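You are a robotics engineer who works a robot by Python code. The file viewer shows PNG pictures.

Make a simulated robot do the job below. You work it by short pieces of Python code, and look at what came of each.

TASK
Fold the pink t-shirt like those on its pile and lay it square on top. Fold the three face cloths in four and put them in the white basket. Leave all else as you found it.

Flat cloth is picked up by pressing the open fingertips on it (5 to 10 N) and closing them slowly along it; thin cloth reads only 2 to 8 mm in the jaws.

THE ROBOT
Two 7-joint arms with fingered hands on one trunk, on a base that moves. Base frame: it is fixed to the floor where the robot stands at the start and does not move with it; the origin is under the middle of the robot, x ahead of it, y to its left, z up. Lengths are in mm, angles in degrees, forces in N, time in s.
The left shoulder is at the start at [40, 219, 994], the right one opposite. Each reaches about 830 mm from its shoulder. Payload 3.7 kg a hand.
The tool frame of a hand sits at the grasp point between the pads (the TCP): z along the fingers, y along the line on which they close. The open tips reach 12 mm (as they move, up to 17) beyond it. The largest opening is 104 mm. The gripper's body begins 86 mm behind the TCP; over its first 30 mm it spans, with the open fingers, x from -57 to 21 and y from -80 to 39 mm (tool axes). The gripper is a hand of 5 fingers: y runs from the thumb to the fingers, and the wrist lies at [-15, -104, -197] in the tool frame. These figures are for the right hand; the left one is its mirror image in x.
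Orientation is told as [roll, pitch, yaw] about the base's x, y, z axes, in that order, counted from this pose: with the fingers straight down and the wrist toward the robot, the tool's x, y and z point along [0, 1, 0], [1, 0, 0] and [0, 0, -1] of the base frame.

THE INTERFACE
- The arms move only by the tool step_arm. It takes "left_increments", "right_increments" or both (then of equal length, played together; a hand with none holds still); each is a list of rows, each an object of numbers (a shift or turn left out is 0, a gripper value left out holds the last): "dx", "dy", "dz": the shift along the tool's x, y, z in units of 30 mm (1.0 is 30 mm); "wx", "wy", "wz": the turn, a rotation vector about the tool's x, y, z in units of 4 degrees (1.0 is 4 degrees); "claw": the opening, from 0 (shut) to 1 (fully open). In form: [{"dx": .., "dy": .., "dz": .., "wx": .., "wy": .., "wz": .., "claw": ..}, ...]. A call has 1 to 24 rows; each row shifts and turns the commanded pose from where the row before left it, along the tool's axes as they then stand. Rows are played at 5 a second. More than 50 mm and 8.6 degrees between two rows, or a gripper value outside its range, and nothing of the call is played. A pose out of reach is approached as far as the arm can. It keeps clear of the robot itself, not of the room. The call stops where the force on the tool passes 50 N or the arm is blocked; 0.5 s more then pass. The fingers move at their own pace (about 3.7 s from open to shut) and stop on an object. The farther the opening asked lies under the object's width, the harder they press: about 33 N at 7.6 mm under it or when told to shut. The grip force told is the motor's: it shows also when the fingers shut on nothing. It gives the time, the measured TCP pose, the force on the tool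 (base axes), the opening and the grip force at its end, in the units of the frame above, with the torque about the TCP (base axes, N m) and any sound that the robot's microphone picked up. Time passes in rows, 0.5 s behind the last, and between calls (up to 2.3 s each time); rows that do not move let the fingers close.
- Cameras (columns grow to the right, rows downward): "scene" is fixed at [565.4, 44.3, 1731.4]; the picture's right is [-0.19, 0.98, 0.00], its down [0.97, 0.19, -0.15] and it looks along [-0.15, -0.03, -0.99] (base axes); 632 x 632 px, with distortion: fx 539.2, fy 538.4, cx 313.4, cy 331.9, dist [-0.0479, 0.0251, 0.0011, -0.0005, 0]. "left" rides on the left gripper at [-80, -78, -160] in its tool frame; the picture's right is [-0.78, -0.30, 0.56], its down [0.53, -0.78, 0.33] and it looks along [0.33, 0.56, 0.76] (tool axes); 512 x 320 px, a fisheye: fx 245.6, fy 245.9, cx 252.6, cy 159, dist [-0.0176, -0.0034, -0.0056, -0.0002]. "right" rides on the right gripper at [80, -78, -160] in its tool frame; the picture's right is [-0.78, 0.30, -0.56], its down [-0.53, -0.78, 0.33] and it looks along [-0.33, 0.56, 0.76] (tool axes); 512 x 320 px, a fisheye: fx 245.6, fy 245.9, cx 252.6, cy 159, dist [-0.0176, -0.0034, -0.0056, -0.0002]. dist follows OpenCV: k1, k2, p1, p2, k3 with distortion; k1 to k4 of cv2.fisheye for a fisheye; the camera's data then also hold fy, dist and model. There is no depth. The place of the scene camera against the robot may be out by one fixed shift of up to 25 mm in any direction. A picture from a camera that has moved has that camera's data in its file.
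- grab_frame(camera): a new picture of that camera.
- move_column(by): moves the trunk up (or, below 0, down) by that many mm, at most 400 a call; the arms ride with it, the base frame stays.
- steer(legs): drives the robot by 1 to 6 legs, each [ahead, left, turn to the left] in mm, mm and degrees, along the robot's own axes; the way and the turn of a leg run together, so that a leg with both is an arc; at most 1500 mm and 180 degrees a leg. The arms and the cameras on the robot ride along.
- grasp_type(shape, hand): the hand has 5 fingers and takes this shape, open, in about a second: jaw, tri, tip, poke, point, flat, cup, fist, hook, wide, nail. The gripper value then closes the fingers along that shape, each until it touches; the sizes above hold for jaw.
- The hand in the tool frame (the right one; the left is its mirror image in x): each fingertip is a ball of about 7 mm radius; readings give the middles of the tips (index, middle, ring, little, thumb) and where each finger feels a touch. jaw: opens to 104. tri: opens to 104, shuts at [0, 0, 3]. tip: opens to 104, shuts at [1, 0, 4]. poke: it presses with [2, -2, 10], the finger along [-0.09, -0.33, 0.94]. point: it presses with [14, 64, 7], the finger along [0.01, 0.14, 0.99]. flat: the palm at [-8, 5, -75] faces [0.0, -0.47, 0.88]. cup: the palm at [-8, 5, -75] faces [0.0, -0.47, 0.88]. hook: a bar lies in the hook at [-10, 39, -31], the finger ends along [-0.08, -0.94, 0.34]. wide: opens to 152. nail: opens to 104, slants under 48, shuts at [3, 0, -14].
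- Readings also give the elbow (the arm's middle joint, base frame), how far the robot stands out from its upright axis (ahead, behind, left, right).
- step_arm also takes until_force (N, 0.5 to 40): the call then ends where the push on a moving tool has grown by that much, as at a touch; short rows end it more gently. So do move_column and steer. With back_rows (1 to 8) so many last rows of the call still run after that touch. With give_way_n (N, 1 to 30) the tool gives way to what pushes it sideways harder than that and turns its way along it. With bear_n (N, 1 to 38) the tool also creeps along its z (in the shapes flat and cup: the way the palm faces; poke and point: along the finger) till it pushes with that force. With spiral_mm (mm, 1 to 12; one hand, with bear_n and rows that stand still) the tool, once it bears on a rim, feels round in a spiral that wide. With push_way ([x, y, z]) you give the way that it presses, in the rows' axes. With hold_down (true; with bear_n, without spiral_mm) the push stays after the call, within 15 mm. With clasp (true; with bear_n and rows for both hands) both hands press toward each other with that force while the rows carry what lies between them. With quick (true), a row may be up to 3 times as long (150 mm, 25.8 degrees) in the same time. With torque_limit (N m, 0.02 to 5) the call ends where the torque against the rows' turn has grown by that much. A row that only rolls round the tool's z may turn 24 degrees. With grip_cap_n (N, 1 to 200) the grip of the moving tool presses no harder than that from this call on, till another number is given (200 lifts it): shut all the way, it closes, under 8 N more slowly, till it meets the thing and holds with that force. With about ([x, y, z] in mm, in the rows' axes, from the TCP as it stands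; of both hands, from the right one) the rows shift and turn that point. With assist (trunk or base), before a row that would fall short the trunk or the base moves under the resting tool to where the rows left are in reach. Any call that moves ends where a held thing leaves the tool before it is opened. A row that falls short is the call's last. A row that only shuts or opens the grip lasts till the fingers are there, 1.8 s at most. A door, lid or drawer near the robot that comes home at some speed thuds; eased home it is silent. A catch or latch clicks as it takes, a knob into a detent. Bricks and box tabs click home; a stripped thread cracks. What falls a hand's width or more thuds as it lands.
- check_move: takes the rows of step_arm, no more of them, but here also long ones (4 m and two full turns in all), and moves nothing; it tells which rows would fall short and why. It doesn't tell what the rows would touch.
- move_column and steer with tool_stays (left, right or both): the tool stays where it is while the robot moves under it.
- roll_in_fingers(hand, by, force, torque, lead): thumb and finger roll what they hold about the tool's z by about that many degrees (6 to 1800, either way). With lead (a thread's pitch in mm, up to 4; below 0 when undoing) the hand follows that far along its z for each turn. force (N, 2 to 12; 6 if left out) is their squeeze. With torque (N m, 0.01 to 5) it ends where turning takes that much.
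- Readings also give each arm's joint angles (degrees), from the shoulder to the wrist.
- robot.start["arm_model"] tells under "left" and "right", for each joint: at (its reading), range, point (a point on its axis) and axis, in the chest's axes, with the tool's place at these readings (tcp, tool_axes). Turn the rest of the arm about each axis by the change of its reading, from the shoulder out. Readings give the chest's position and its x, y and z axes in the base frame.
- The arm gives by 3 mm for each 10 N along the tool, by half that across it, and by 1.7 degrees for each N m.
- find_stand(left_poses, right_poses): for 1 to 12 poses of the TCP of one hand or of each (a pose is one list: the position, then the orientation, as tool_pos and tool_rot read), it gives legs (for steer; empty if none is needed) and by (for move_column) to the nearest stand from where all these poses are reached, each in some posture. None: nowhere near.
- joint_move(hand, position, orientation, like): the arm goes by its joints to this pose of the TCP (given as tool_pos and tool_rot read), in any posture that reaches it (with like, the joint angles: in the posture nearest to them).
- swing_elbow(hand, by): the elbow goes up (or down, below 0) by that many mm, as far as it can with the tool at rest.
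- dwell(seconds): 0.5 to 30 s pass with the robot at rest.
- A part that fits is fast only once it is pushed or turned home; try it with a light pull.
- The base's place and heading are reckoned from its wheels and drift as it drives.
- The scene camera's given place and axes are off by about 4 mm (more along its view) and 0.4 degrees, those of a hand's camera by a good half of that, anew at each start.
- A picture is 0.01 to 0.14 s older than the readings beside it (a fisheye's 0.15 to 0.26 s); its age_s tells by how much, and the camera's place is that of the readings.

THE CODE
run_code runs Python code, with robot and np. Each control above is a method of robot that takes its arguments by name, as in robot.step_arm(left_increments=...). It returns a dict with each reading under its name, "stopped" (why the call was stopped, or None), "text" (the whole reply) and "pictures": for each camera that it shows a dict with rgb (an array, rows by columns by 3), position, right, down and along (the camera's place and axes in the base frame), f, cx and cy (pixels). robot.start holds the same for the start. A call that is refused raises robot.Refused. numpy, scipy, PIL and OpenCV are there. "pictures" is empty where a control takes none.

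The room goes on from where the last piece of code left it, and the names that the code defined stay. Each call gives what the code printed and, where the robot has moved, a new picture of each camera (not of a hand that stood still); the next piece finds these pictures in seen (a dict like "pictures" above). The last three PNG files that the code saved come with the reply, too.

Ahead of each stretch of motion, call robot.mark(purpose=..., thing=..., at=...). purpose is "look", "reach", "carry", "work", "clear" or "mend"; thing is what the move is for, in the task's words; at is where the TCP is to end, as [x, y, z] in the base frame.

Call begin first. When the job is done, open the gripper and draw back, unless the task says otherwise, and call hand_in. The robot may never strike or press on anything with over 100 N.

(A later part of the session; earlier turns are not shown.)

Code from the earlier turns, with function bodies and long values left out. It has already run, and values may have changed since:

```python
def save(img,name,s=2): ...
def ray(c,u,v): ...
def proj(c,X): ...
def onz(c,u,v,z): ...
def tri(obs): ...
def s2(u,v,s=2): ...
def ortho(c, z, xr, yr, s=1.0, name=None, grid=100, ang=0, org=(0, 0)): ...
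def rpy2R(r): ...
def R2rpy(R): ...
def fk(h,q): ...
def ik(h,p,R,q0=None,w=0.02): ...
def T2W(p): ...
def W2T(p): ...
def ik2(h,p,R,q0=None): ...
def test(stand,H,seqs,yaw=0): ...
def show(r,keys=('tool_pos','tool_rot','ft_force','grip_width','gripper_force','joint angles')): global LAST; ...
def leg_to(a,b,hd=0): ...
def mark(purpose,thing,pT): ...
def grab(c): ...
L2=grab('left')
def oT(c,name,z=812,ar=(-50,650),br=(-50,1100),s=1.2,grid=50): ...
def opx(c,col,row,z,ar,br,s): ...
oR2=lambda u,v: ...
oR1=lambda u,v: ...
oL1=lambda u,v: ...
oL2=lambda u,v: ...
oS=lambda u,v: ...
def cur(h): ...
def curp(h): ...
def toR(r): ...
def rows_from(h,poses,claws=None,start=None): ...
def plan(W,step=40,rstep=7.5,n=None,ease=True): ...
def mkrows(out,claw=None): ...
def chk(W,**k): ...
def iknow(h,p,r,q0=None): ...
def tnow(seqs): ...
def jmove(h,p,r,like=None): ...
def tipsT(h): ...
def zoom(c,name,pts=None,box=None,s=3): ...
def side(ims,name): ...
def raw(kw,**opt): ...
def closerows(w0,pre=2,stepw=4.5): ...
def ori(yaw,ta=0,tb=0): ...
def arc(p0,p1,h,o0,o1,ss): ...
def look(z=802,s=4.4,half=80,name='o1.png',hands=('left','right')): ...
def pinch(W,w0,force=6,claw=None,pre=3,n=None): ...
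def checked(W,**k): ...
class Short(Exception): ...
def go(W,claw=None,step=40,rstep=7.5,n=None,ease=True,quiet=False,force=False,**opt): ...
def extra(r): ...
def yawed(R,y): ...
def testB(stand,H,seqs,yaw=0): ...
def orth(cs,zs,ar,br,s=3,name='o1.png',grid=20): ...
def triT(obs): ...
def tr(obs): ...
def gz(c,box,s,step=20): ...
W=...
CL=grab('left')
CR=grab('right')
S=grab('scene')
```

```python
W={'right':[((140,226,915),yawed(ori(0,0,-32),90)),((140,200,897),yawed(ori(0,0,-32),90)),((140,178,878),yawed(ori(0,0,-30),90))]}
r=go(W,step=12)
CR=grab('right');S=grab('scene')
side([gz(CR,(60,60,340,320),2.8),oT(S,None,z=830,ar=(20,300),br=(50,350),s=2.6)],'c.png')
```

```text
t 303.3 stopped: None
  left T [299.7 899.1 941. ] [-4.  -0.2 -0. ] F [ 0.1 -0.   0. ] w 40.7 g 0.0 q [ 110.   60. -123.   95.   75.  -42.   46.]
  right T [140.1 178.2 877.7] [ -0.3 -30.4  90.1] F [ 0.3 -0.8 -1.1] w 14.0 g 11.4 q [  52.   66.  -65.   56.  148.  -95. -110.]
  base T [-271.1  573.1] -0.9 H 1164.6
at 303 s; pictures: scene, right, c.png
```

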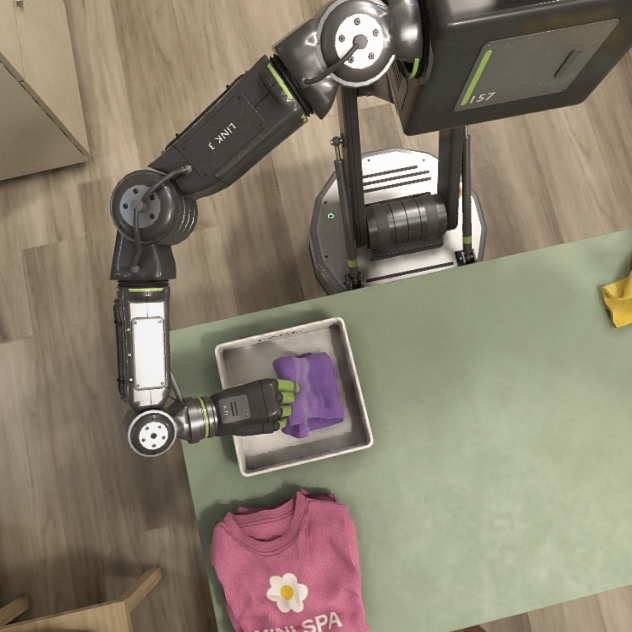

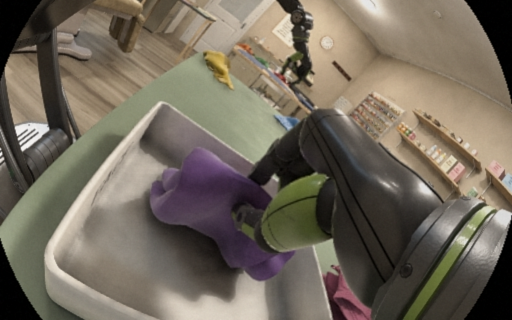

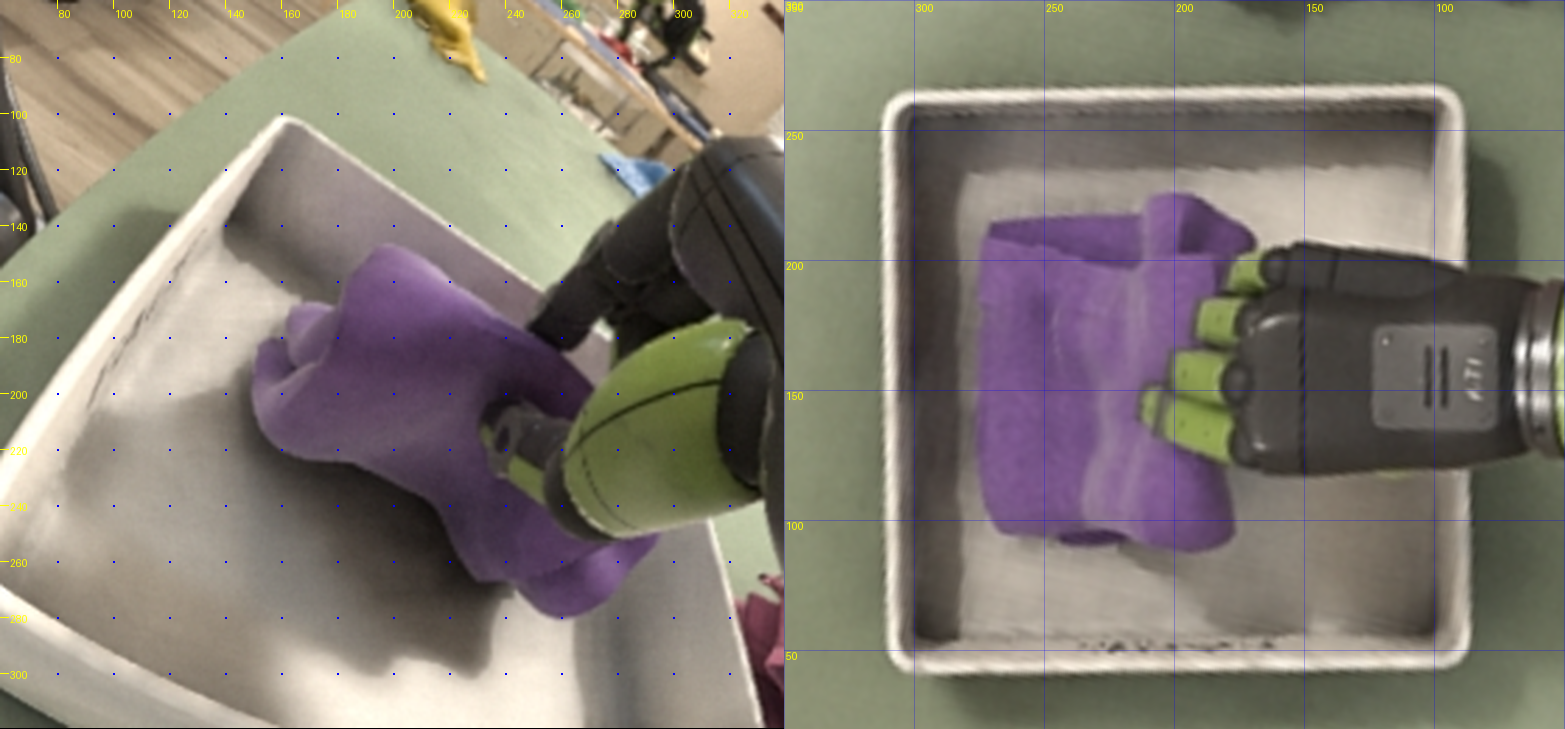

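```python
W={'right':[((141,155,846),yawed(ori(0,0,-22),90))]}
r=go(W,step=10,until_force=5)
CR=grab('right');S=grab('scene')
side([gz(CR,(60,60,340,320),2.8),oT(S,None,z=825,ar=(20,300),br=(50,350),s=2.6)],'c.png')
```

```text
t 305.5 stopped: None
  left T [299.7 899.  940.8] [-4.  -0.2 -0. ] F [ 0.4 -0.2  0.1] w 40.7 g 0.0 q [ 110.   60. -123.   95.   75.  -42.   46.]
  right T [140.9 155.5 846. ] [  0.3 -21.7  89.9] F [ 0.3 -0.5 -0.7] w 12.2 g 12.3 q [  53.   65.  -66.   54.  140.  -93. -112.]
  base T [-271.1  573.2] -0.9 H 1164.6
at 306 s; pictures: scene, right, c.png
```

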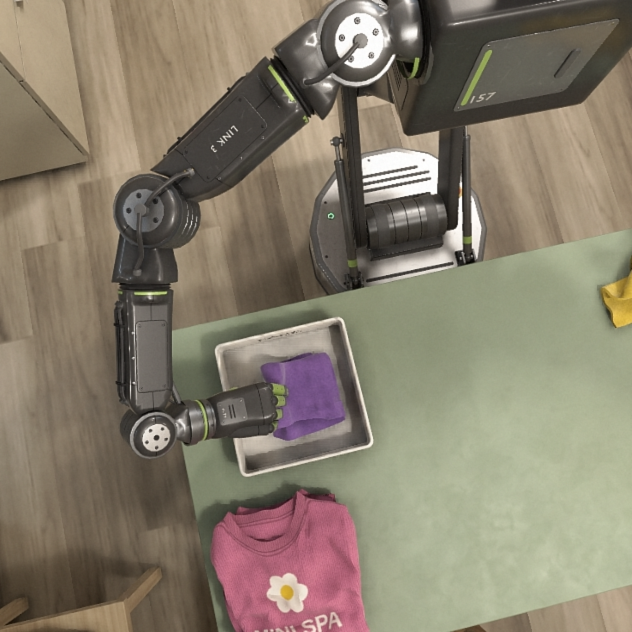

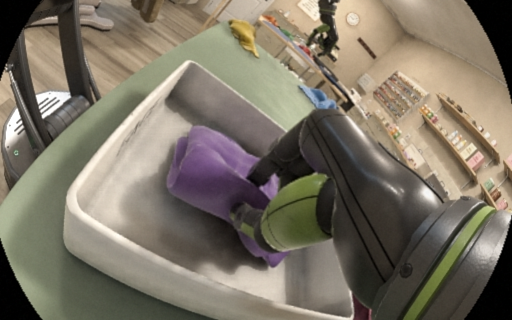

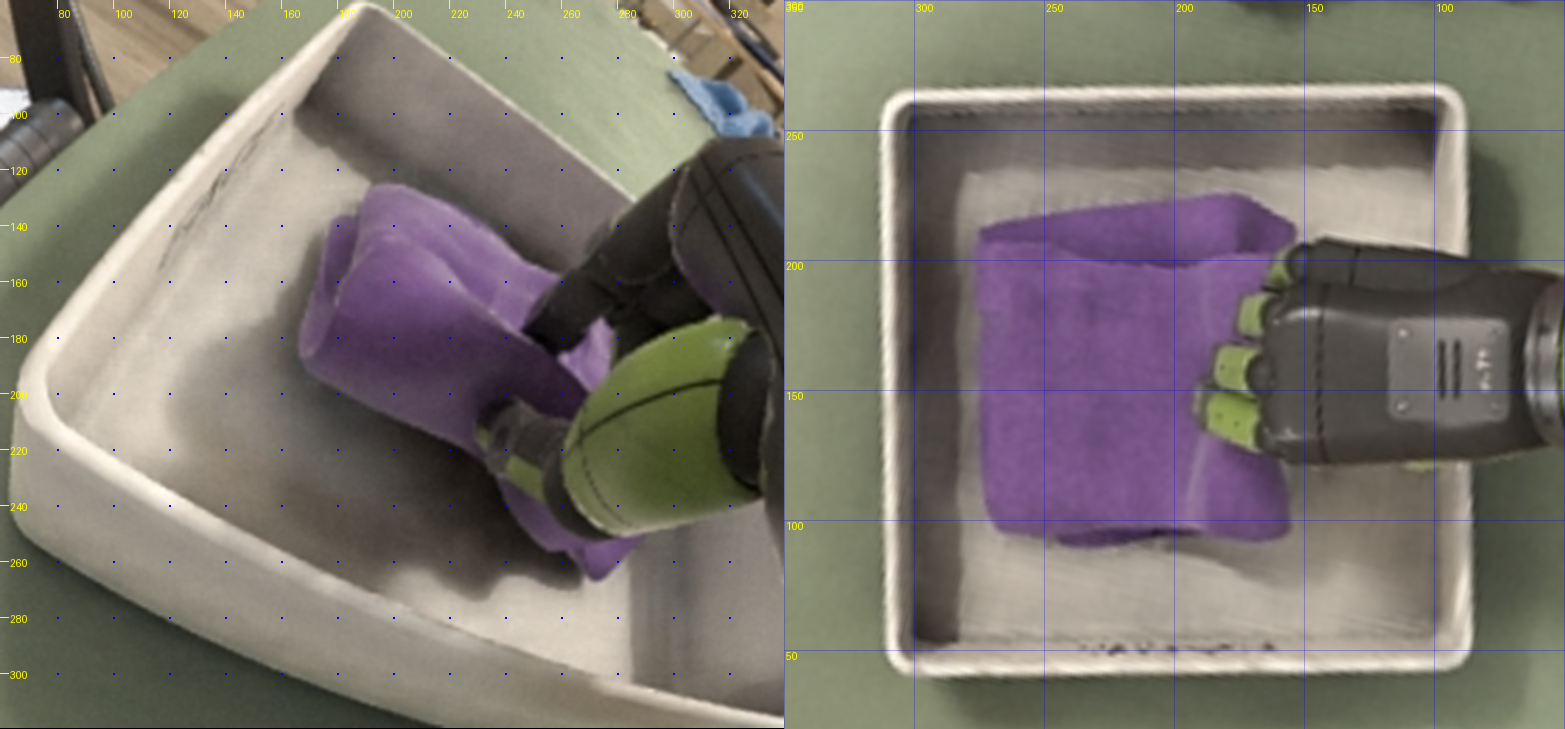

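```python
mark('clear','purple face cloth',(170,250,980))
r=go({'right':[((141,149,843),yawed(ori(0,0,-20),90))]},claw=36,n=3,quiet=True,until_force=5)
r=go({'right':[((141,138,862),yawed(ori(0,0,-18),90)),((143,135,905),yawed(ori(0,0,-12),88)),((190,260,980),yawed(ori(0,4,0),60)),((250,400,985),yawed(ori(0,6,0),30))]},step=30)
CR=grab('right');S=grab('scene')
oT(S,'o1.png',z=820,ar=(20,300),br=(50,350),s=3);
```

```text
t 310.5 stopped: None
  left T [299.8 900.4 940.3] [-4.  -0.2 -0. ] F [ 0.2  0.1 -0.1] w 40.7 g 0.1 q [ 110.   60. -123.   95.   75.  -42.   46.]
  right T [249.3 400.4 983. ] [ 5.7 -0.2 30. ] F [-0.  -0.1 -0.2] w 37.4 g 0.1 q [ 81.  53. -76. 104.  78. -61.  23.]
  base T [-271.1  573.2] -0.9 H 1165.1
at 311 s; pictures: scene, right, o1.png
```

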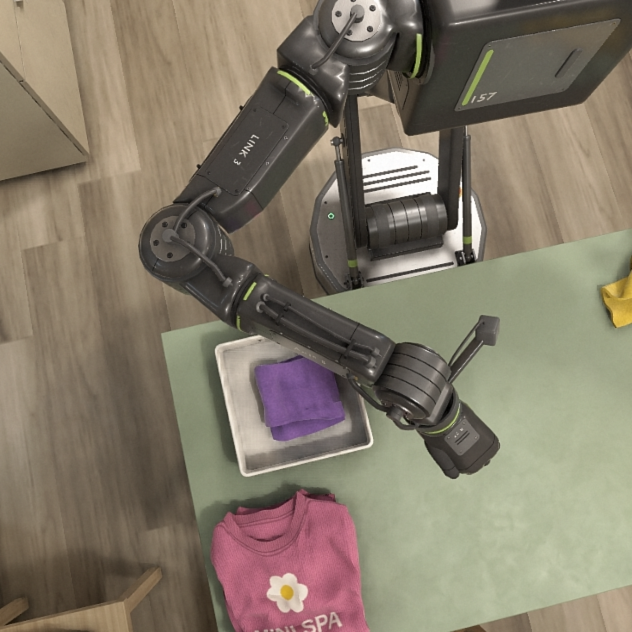

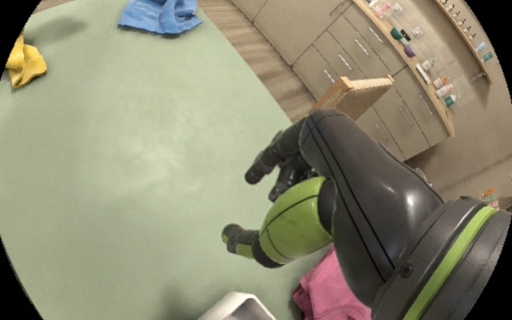

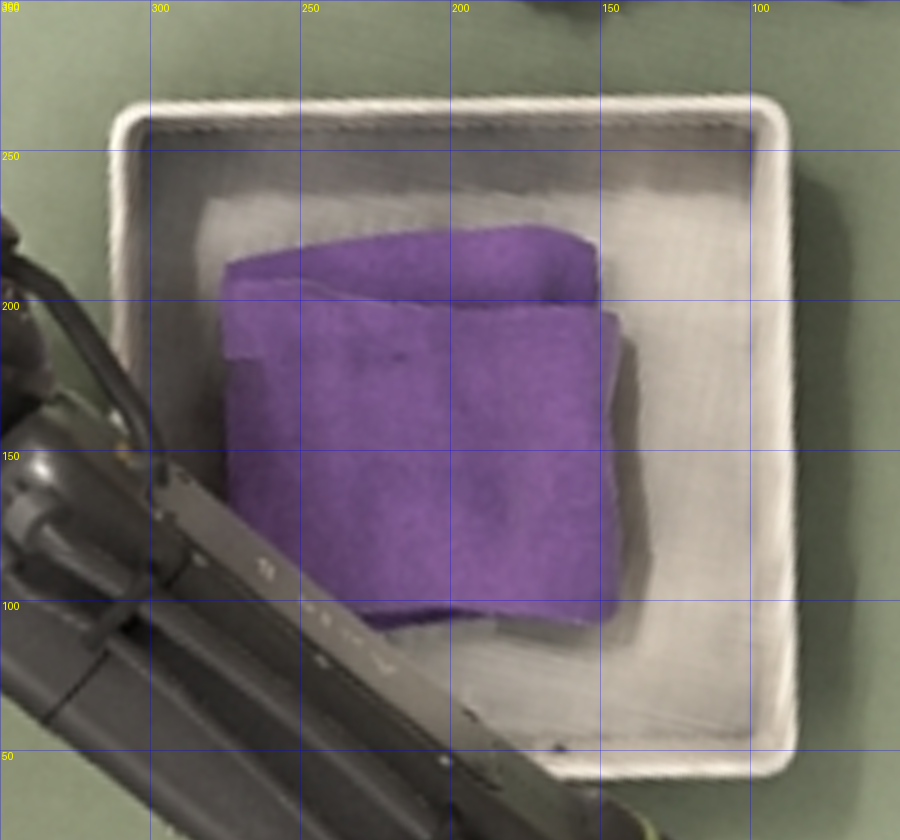

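```python
CL=grab('left')
side([gz(CL,(195,55,355,200),5),gz(CR,(110,0,210,50),7)],'c.png')
orth([CL,L2],[806,830],(320,640),(740,1040),s=2.0)
```

```text
at 311 s; pictures: c.png, o1.png
```

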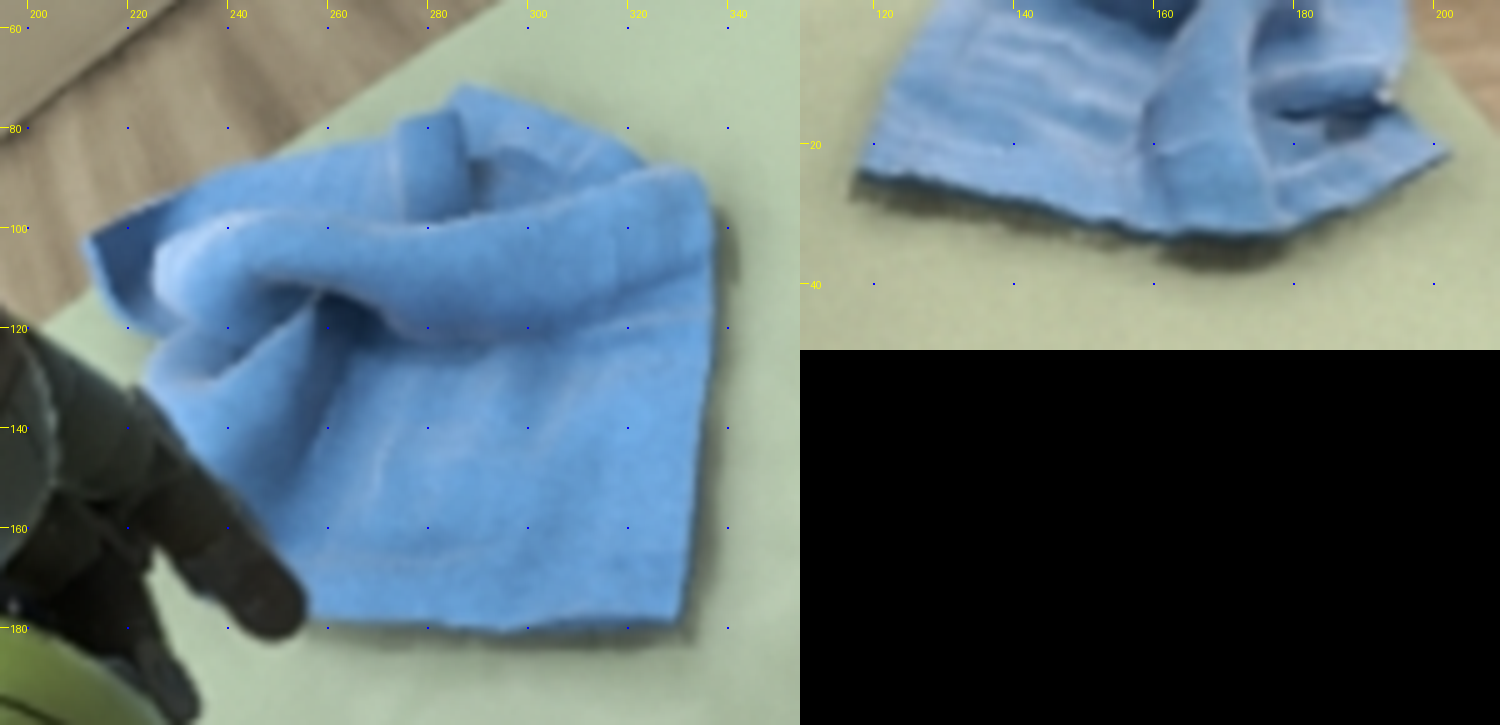

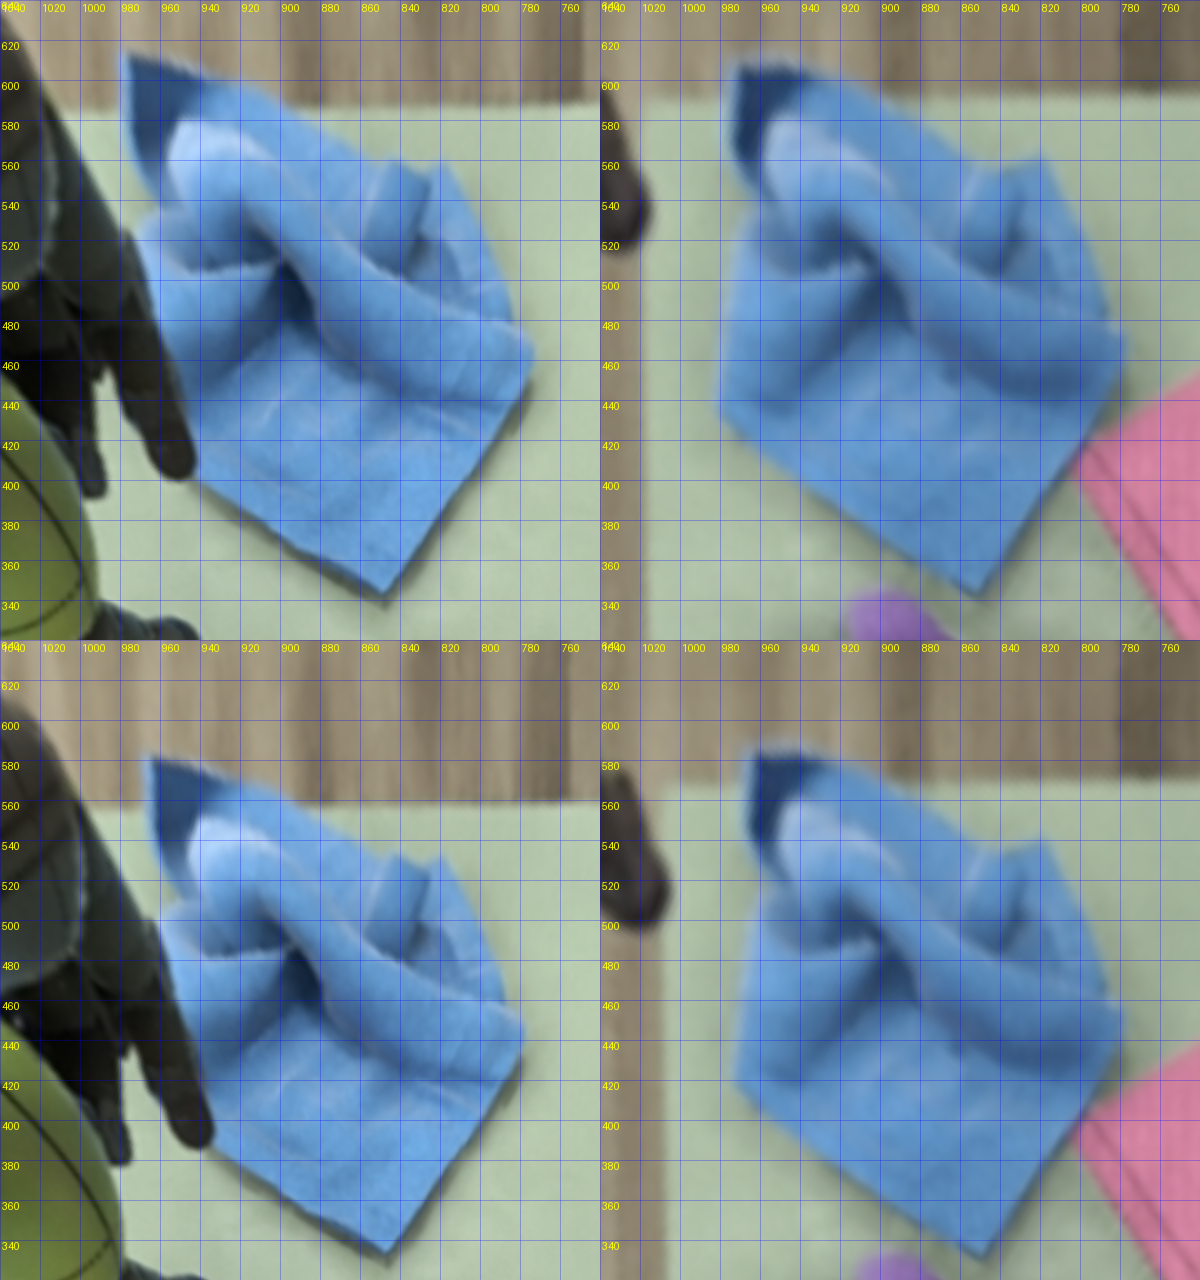

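```python
mark('reach','blue face cloth',(369,868,812))
r=go({'left':[((335,885,895),yawed(ori(0,-3,0),30)),((368,868,842),yawed(ori(0,-2,0),54))]},step=30,claw=39)
look(z=805,s=5,half=90,hands=('left',))
```

```text
t 312.8 stopped: None
  left T [367.3 867.1 842.4] [-2.  -0.1 54.1] F [ 0.1 -0.3  0.2] w 40.7 g 0.2 q [  92.   30. -121.   68.   63.  -67.  108.]
  right T [249.1 399.5 983.1] [ 5.7 -0.2 30. ] F [ 0.1 -0.1 -0.1] w 37.4 g 0.0 q [ 81.  53. -76. 104.  78. -61.  23.]
  base T [-271.1  573.1] -0.9 H 1165.8
at 313 s; pictures: scene, left, o1.png
```

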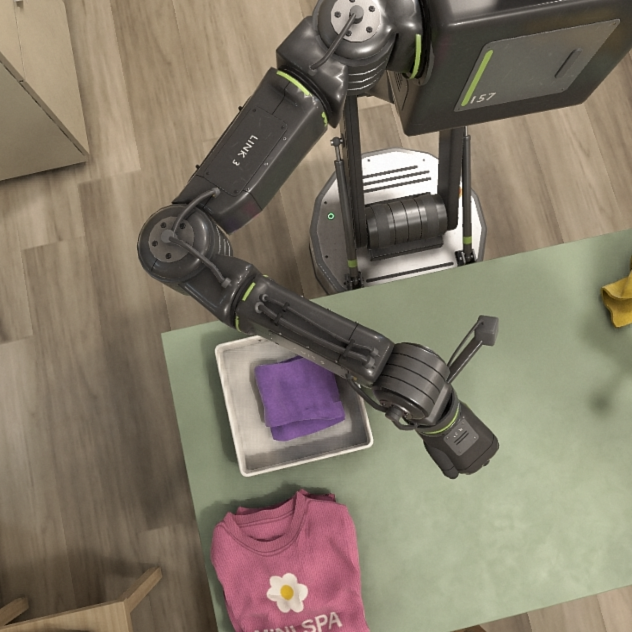

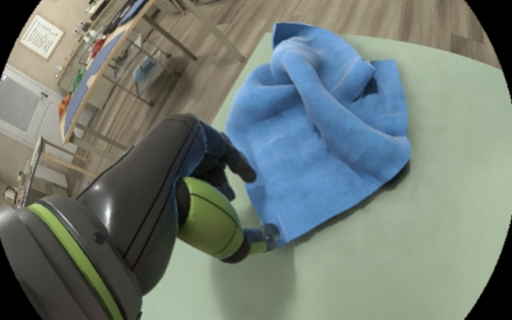

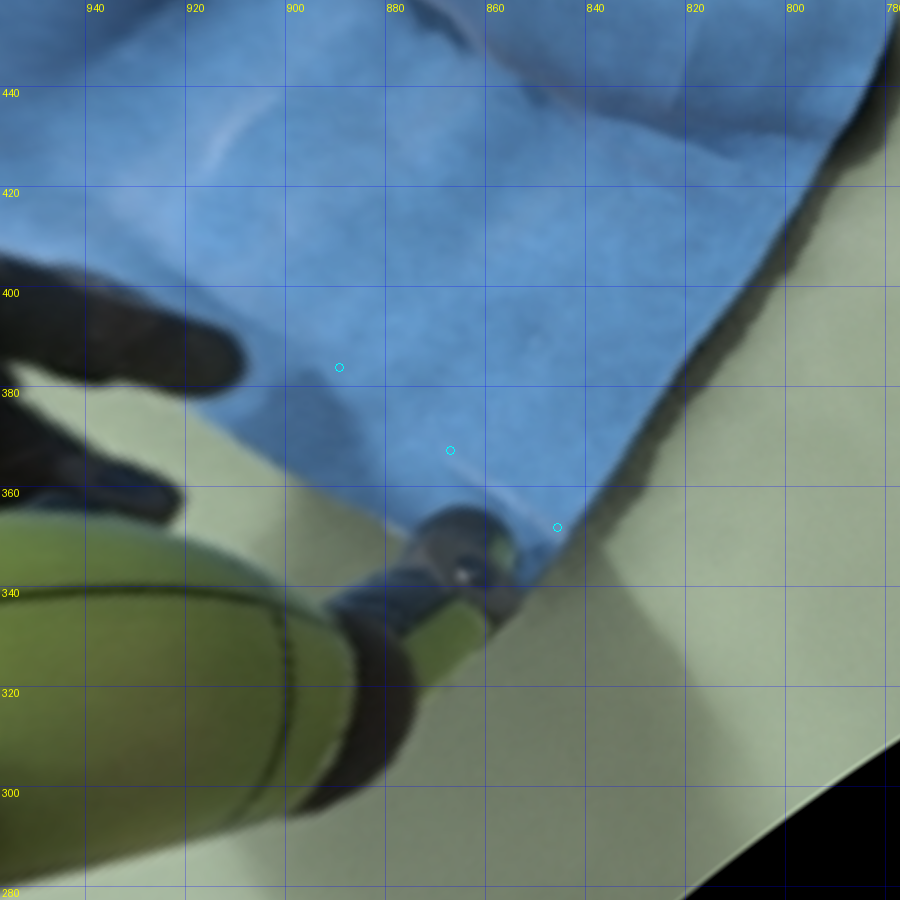

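```python
r=go({'left':[((367,873,818),yawed(ori(0,-2,0),55))]},step=12,quiet=True)
r=raw({'left_increments':closerows(40,pre=3,stepw=4.5)},bear_n=7)
CL=grab('left'); gz(CL,(180,0,460,300),3).save('c.png')
```

```text
t 318.4 stopped: None
  left T [369.2 872.8 813.2] [-2.1 -0.3 55. ] F [1.1 0.7 6.9] w 15.2 g 11.6 q [  88.   28. -121.   64.   62.  -65.  109.]
  right T [248.9 399.  983.1] [ 5.7 -0.2 30. ] F [ 0.2 -0.1 -0.1] w 37.4 g 0.0 q [ 81.  53. -76. 104.  78. -61.  23.]
  base T [-271.1  573.2] -0.9 H 1165.7
at 318 s; pictures: scene, left, c.png
```

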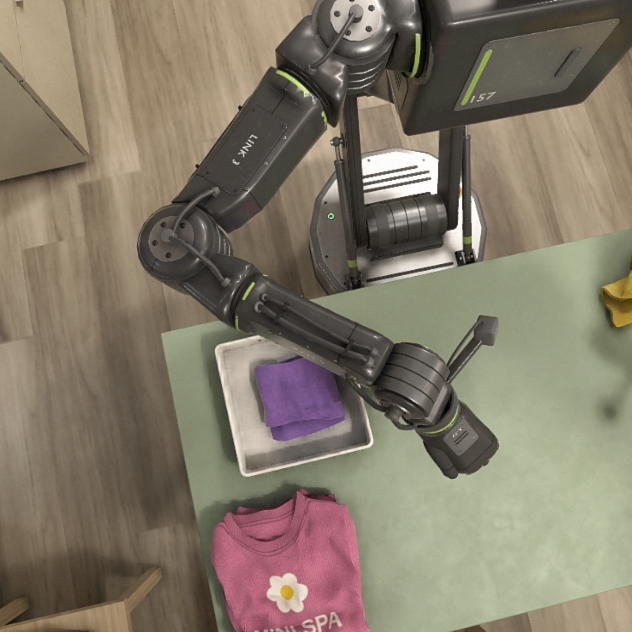

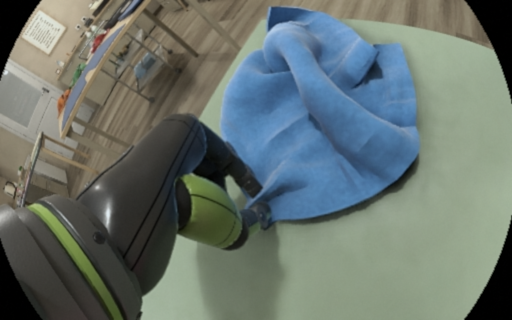

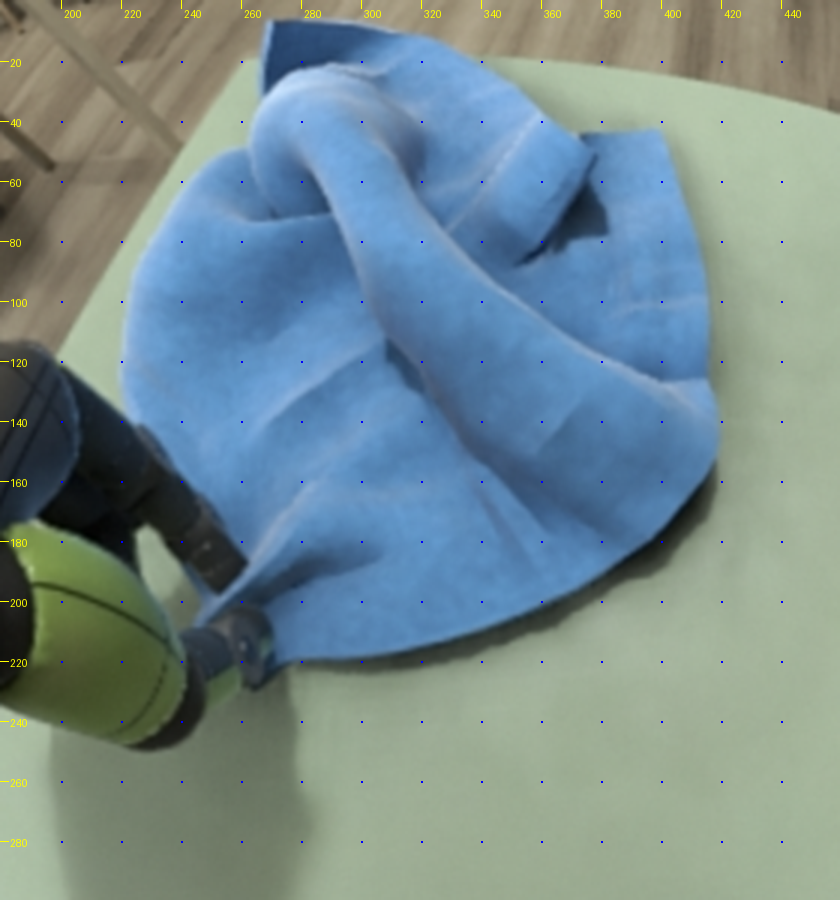

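```python
mark('carry','blue face cloth',(130,665,835))
W={'left':[((365,866,832),yawed(ori(0,-2,0),55)),((335,775,835),yawed(ori(0,-3,0),48)),((280,685,835),yawed(ori(0,-4,0),36)),((200,648,835),yawed(ori(0,-5,0),26)),((135,662,835),yawed(ori(0,-6,0),18))],
   'right':[((250,402,980),yawed(ori(0,6,0),31)),((262,415,970),yawed(ori(0,5,0),38)),((275,430,955),yawed(ori(0,4,0),46)),((288,450,940),yawed(ori(0,2,0),54)),((300,470,925),yawed(ori(0,0,0),60))]}
r=go(W,step=22)
CL=grab('left');CR=grab('right');S=grab('scene')
side([gz(CL,(180,0,480,300),2.5),gz(CR,(40,20,340,320),2.5)],'c.png')
orth([CL,CR,S],[805],(80,450),(500,850),s=1.5)
```

```text
t 323.3 stopped: None
  left T [134.4 662.5 831.8] [-6.1  0.4 17.8] F [ 0.3 -0.  -0.2] w 14.6 g 12.0 q [  94.   27. -125.  126.   38.  -80.  136.]
  right T [300.6 470.5 924.9] [ 0.2  0.3 59.9] F [ 0.1 -0.3  0. ] w 37.4 g 0.0 q [ 77.  34. -76.  79.  90. -59. -20.]
  base T [-271.1  573.1] -0.9 H 1164.7
at 323 s; pictures: scene, right, left, c.png, o1.png
```

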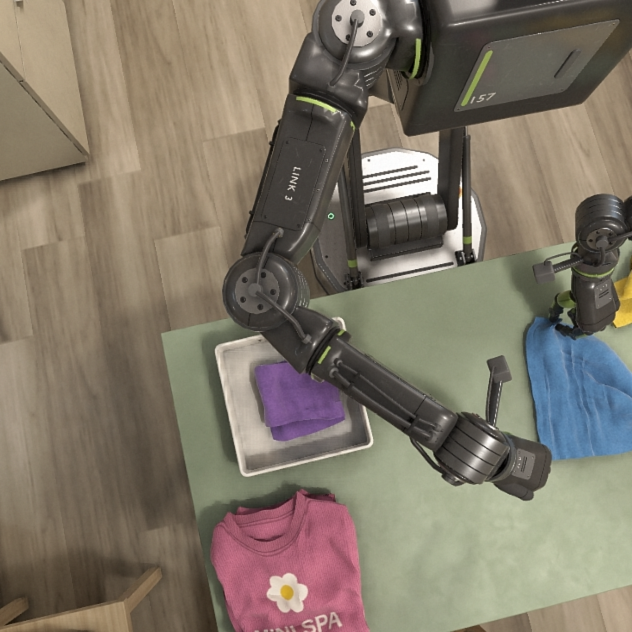

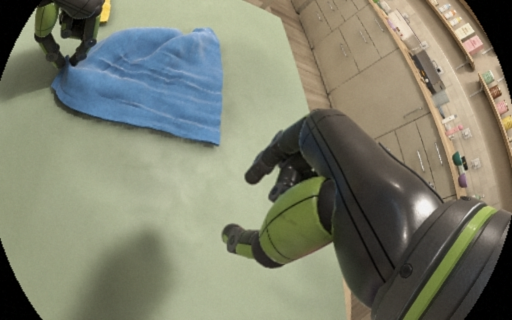

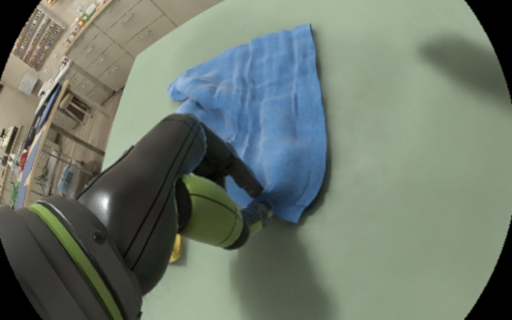

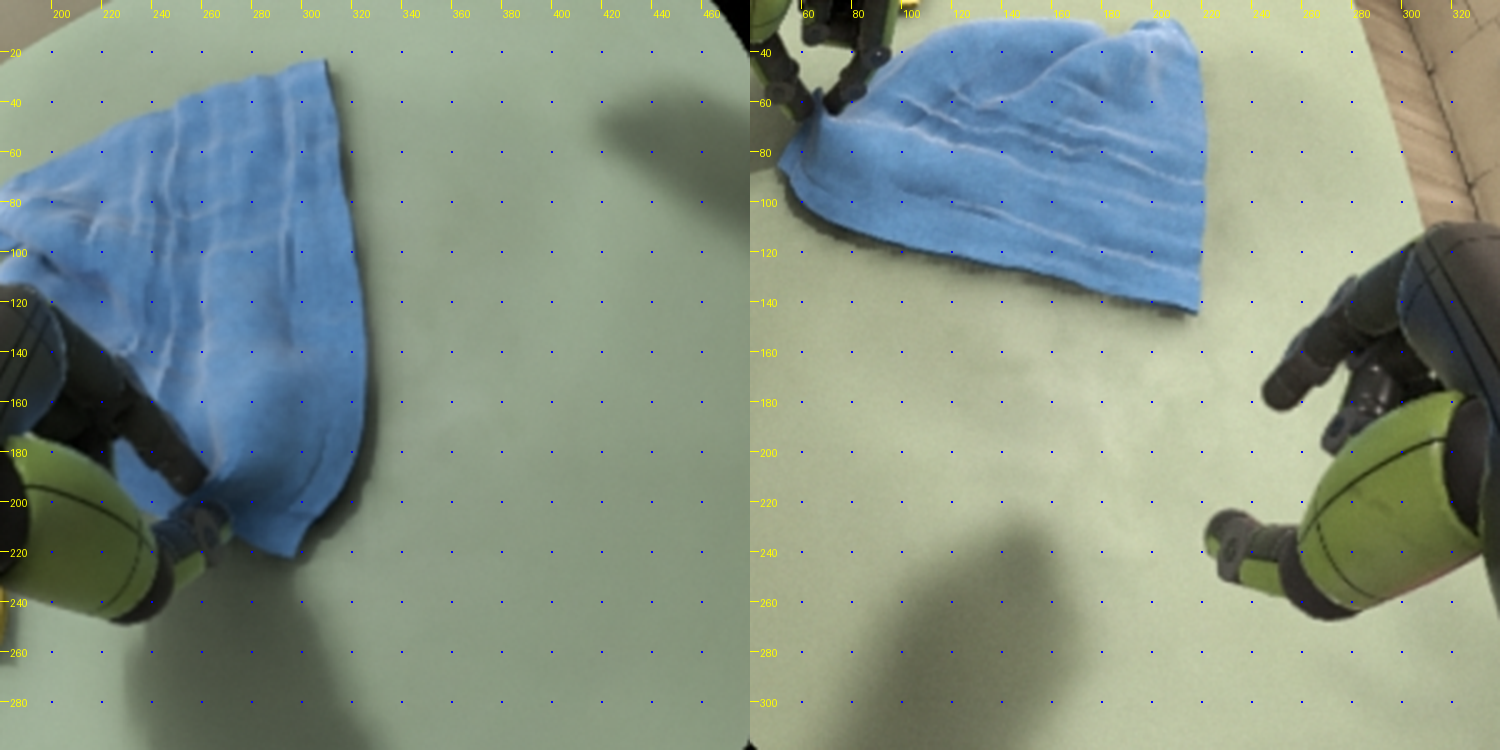

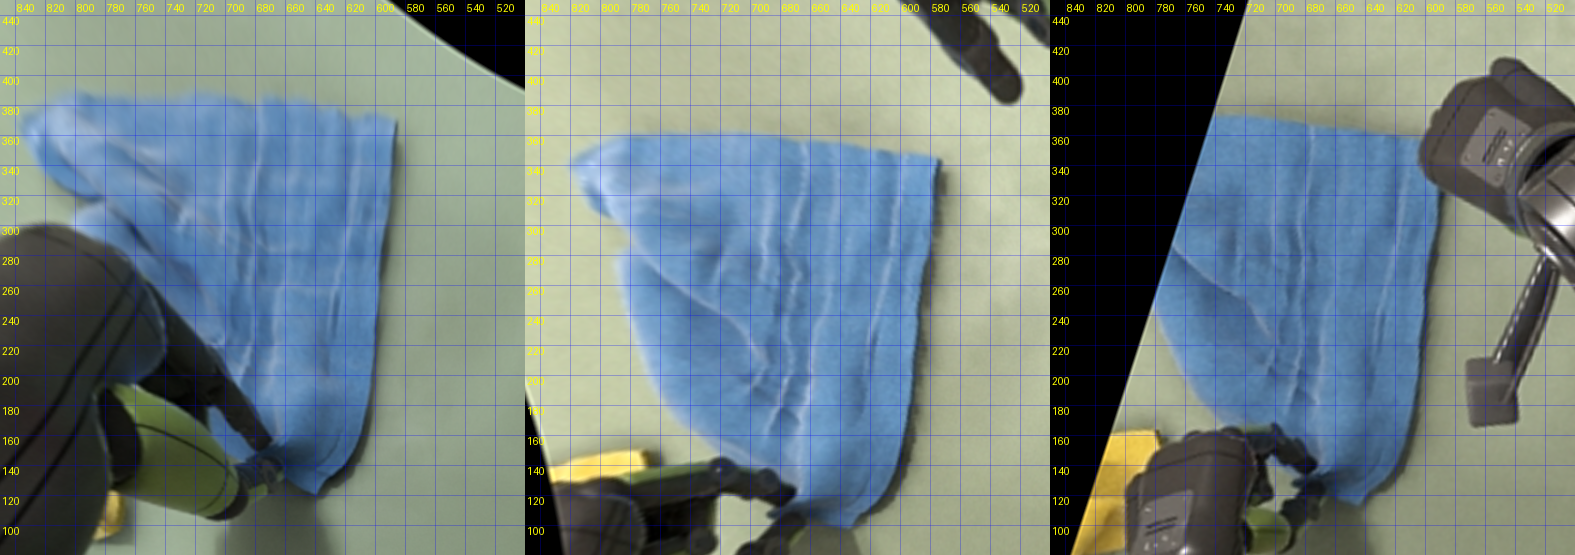

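```python
mark('reach','blue face cloth',(334,605,810))
r=go({'right':[((322,560,880),ori(76,0,-5)),((332,604,840),ori(84,0,-7))]},step=28,claw=39)
look(z=803,s=5,half=90,hands=('right',))
```

```text
t 325.2 stopped: None
  left T [134.2 663.  831.8] [-6.2  0.4 17.8] F [ 0.5  0.1 -0.1] w 14.6 g 12.4 q [  94.   27. -125.  126.   37.  -80.  136.]
  right T [331.  605.7 840.4] [-6.9 -0.8 84.2] F [-0.1 -0.1  0.1] w 39.5 g 0.0 q [ 71.   6. -75.  47.  94. -57. -58.]
  base T [-271.1  573.1] -0.9 H 1166.0
at 325 s; pictures: scene, right, o1.png
```

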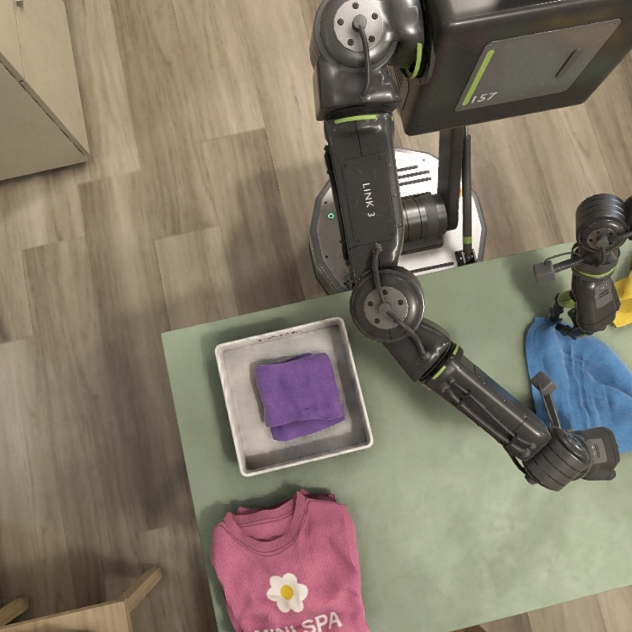

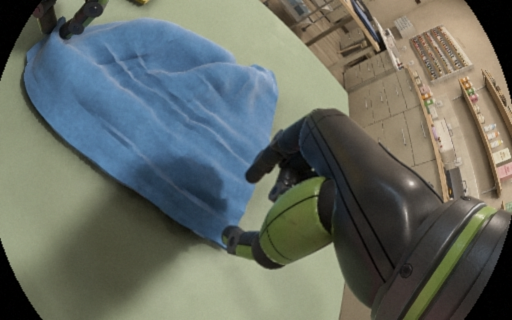

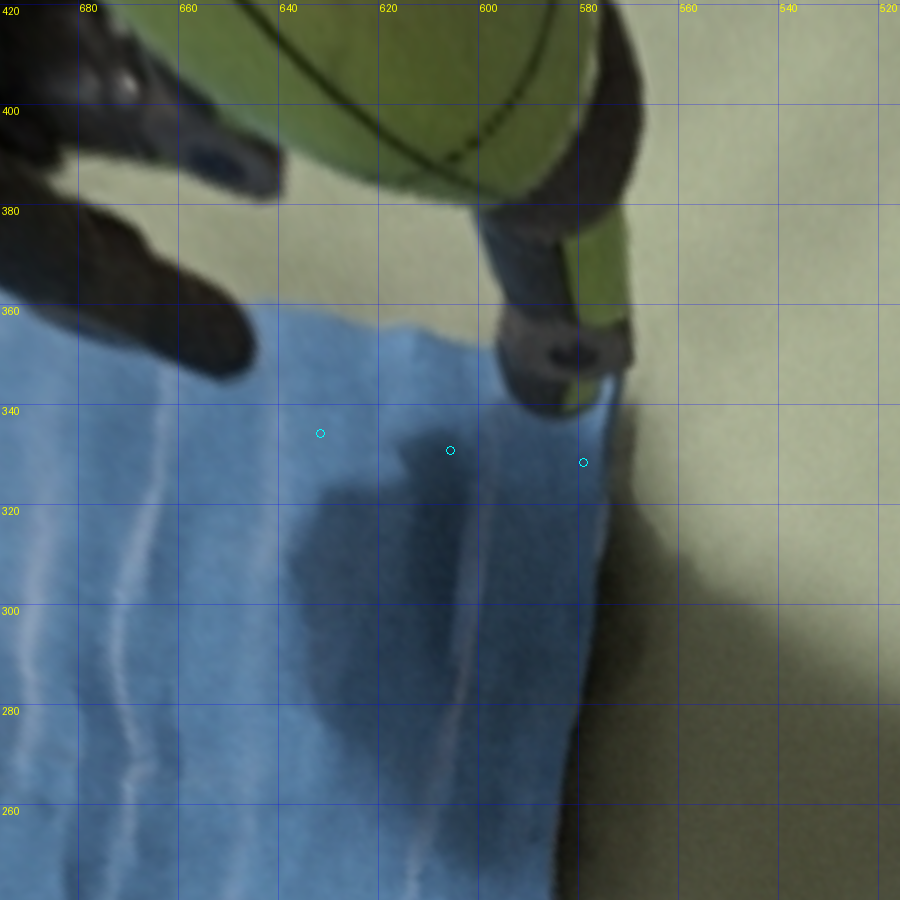

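```python
r=go({'right':[((339,606,815),ori(82,0,-7))]},step=12,quiet=True)
r=raw({'right_increments':closerows(40,pre=3,stepw=4.5)},bear_n=7)
CR=grab('right'); gz(CR,(20,0,340,320),2.8).save('c.png')
```

```text
t 330.9 stopped: None
  left T [133.9 662.9 831.7] [-6.2  0.3 17.8] F [ 0.1 -0.  -0.2] w 14.6 g 12.1 q [  94.   27. -125.  126.   37.  -80.  136.]
  right T [341.6 604.9 807.3] [-7.1 -0.9 82.2] F [-1.2 -1.7  8.5] w 13.7 g 11.8 q [ 68.   2. -74.  37.  94. -54. -63.]
  base T [-271.1  573.1] -0.9 H 1166.1
at 331 s; pictures: scene, right, c.png
```

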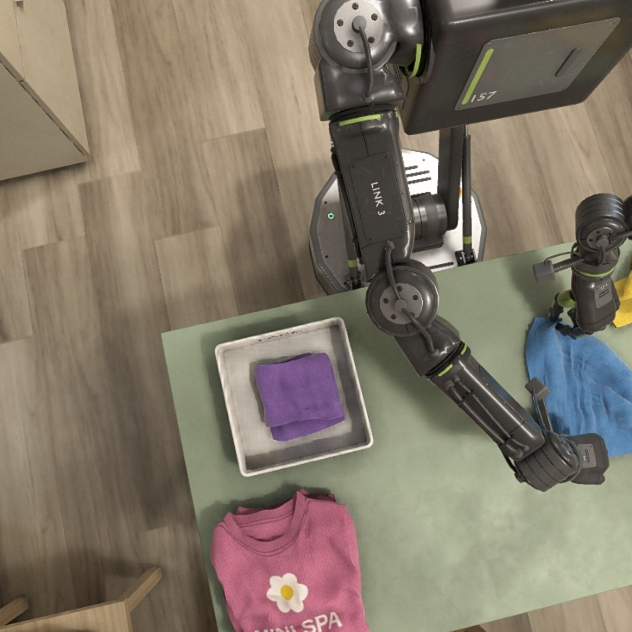

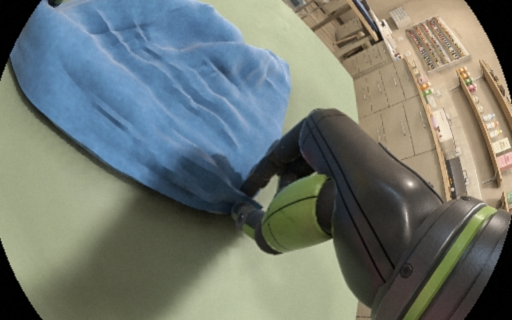

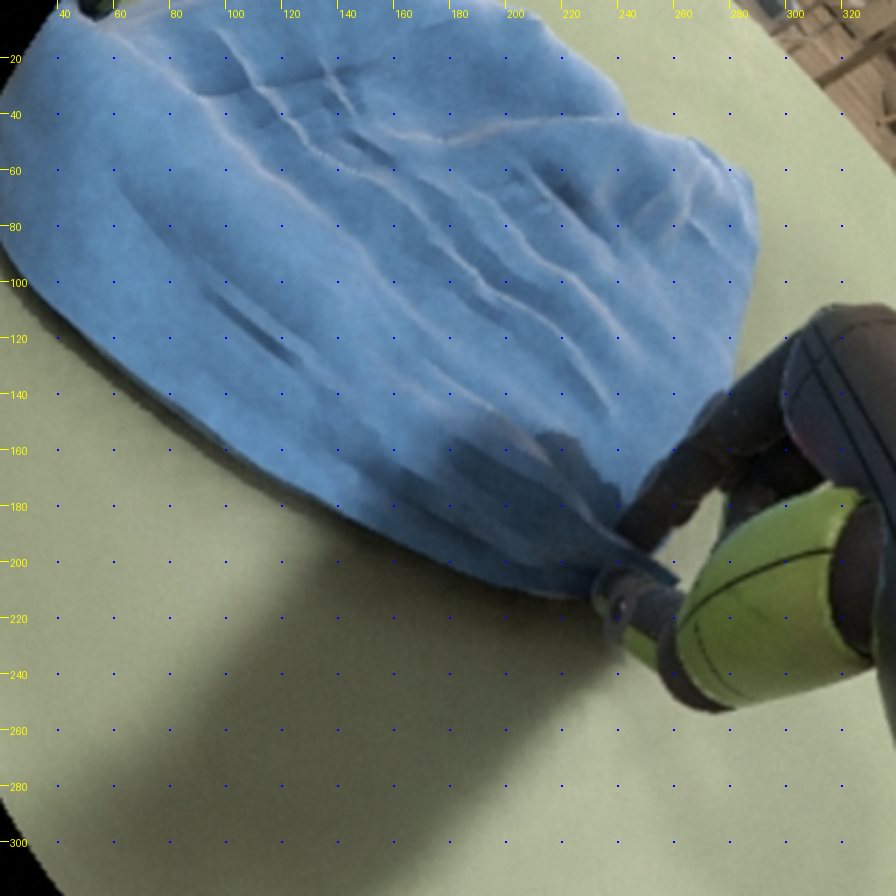

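```python
mark('work','blue face cloth',(215,650,1065))
def rp(L,ang,sep=213,z=None,off=(14,10)):
    return (L[0]+sep*np.cos(np.radians(ang))-off[0], L[1]+sep*np.sin(np.radians(ang))-off[1], L[2] if z is None else z)
Ls=[(140,663,850),(170,660,935),(200,655,1020),(215,650,1065)]
W={'left':[(Ls[0],yawed(ori(0,-6,0),18)),(Ls[1],yawed(ori(0,-8,-3),18)),(Ls[2],yawed(ori(0,-9,-10),10)),(Ls[3],ori(0,-10,-15))],
   'right':[(rp(Ls[0],-15,218,842),ori(80,0,-6)),(rp(Ls[1],-38,213,932),yawed(ori(0,2,-3),55)),(rp(Ls[2],-68,212,1018),yawed(ori(0,7,-10),24)),(rp(Ls[3],-90,212,1063),ori(0,10,-15))]}
print([np.round(p) for p,_ in W['right']])
r=go(W,step=22)
CL=grab('left');CR=grab('right');S=grab('scene')
side([gz(CL,(220,60,512,320),2.6),gz(CR,(0,60,300,320),2.6)],'c.png')
```

```text
[array([337., 597., 842.]), array([324., 519., 932.]), array([ 265.,  448., 1018.]), array([ 201.,  428., 1063.])]
t 335.8 stopped: None
  left T [ 215.7  649.1 1064.8] [-10.1 -14.5   2.7] F [ 0.1 -0.2 -0.7] w 12.9 g 11.8 q [ 121.   38. -111.  126.   54.  -69.  105.]
  right T [ 200.1  428.3 1058.7] [ 10.5 -14.9  -2.6] F [-0.4 -0.4 -0.6] w 10.7 g 12.1 q [ 82.  52. -69. 132.  47. -84.  80.]
  base T [-271.1  573.1] -0.9 H 1165.4
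at 336 s; pictures: scene, right, left, c.png
```

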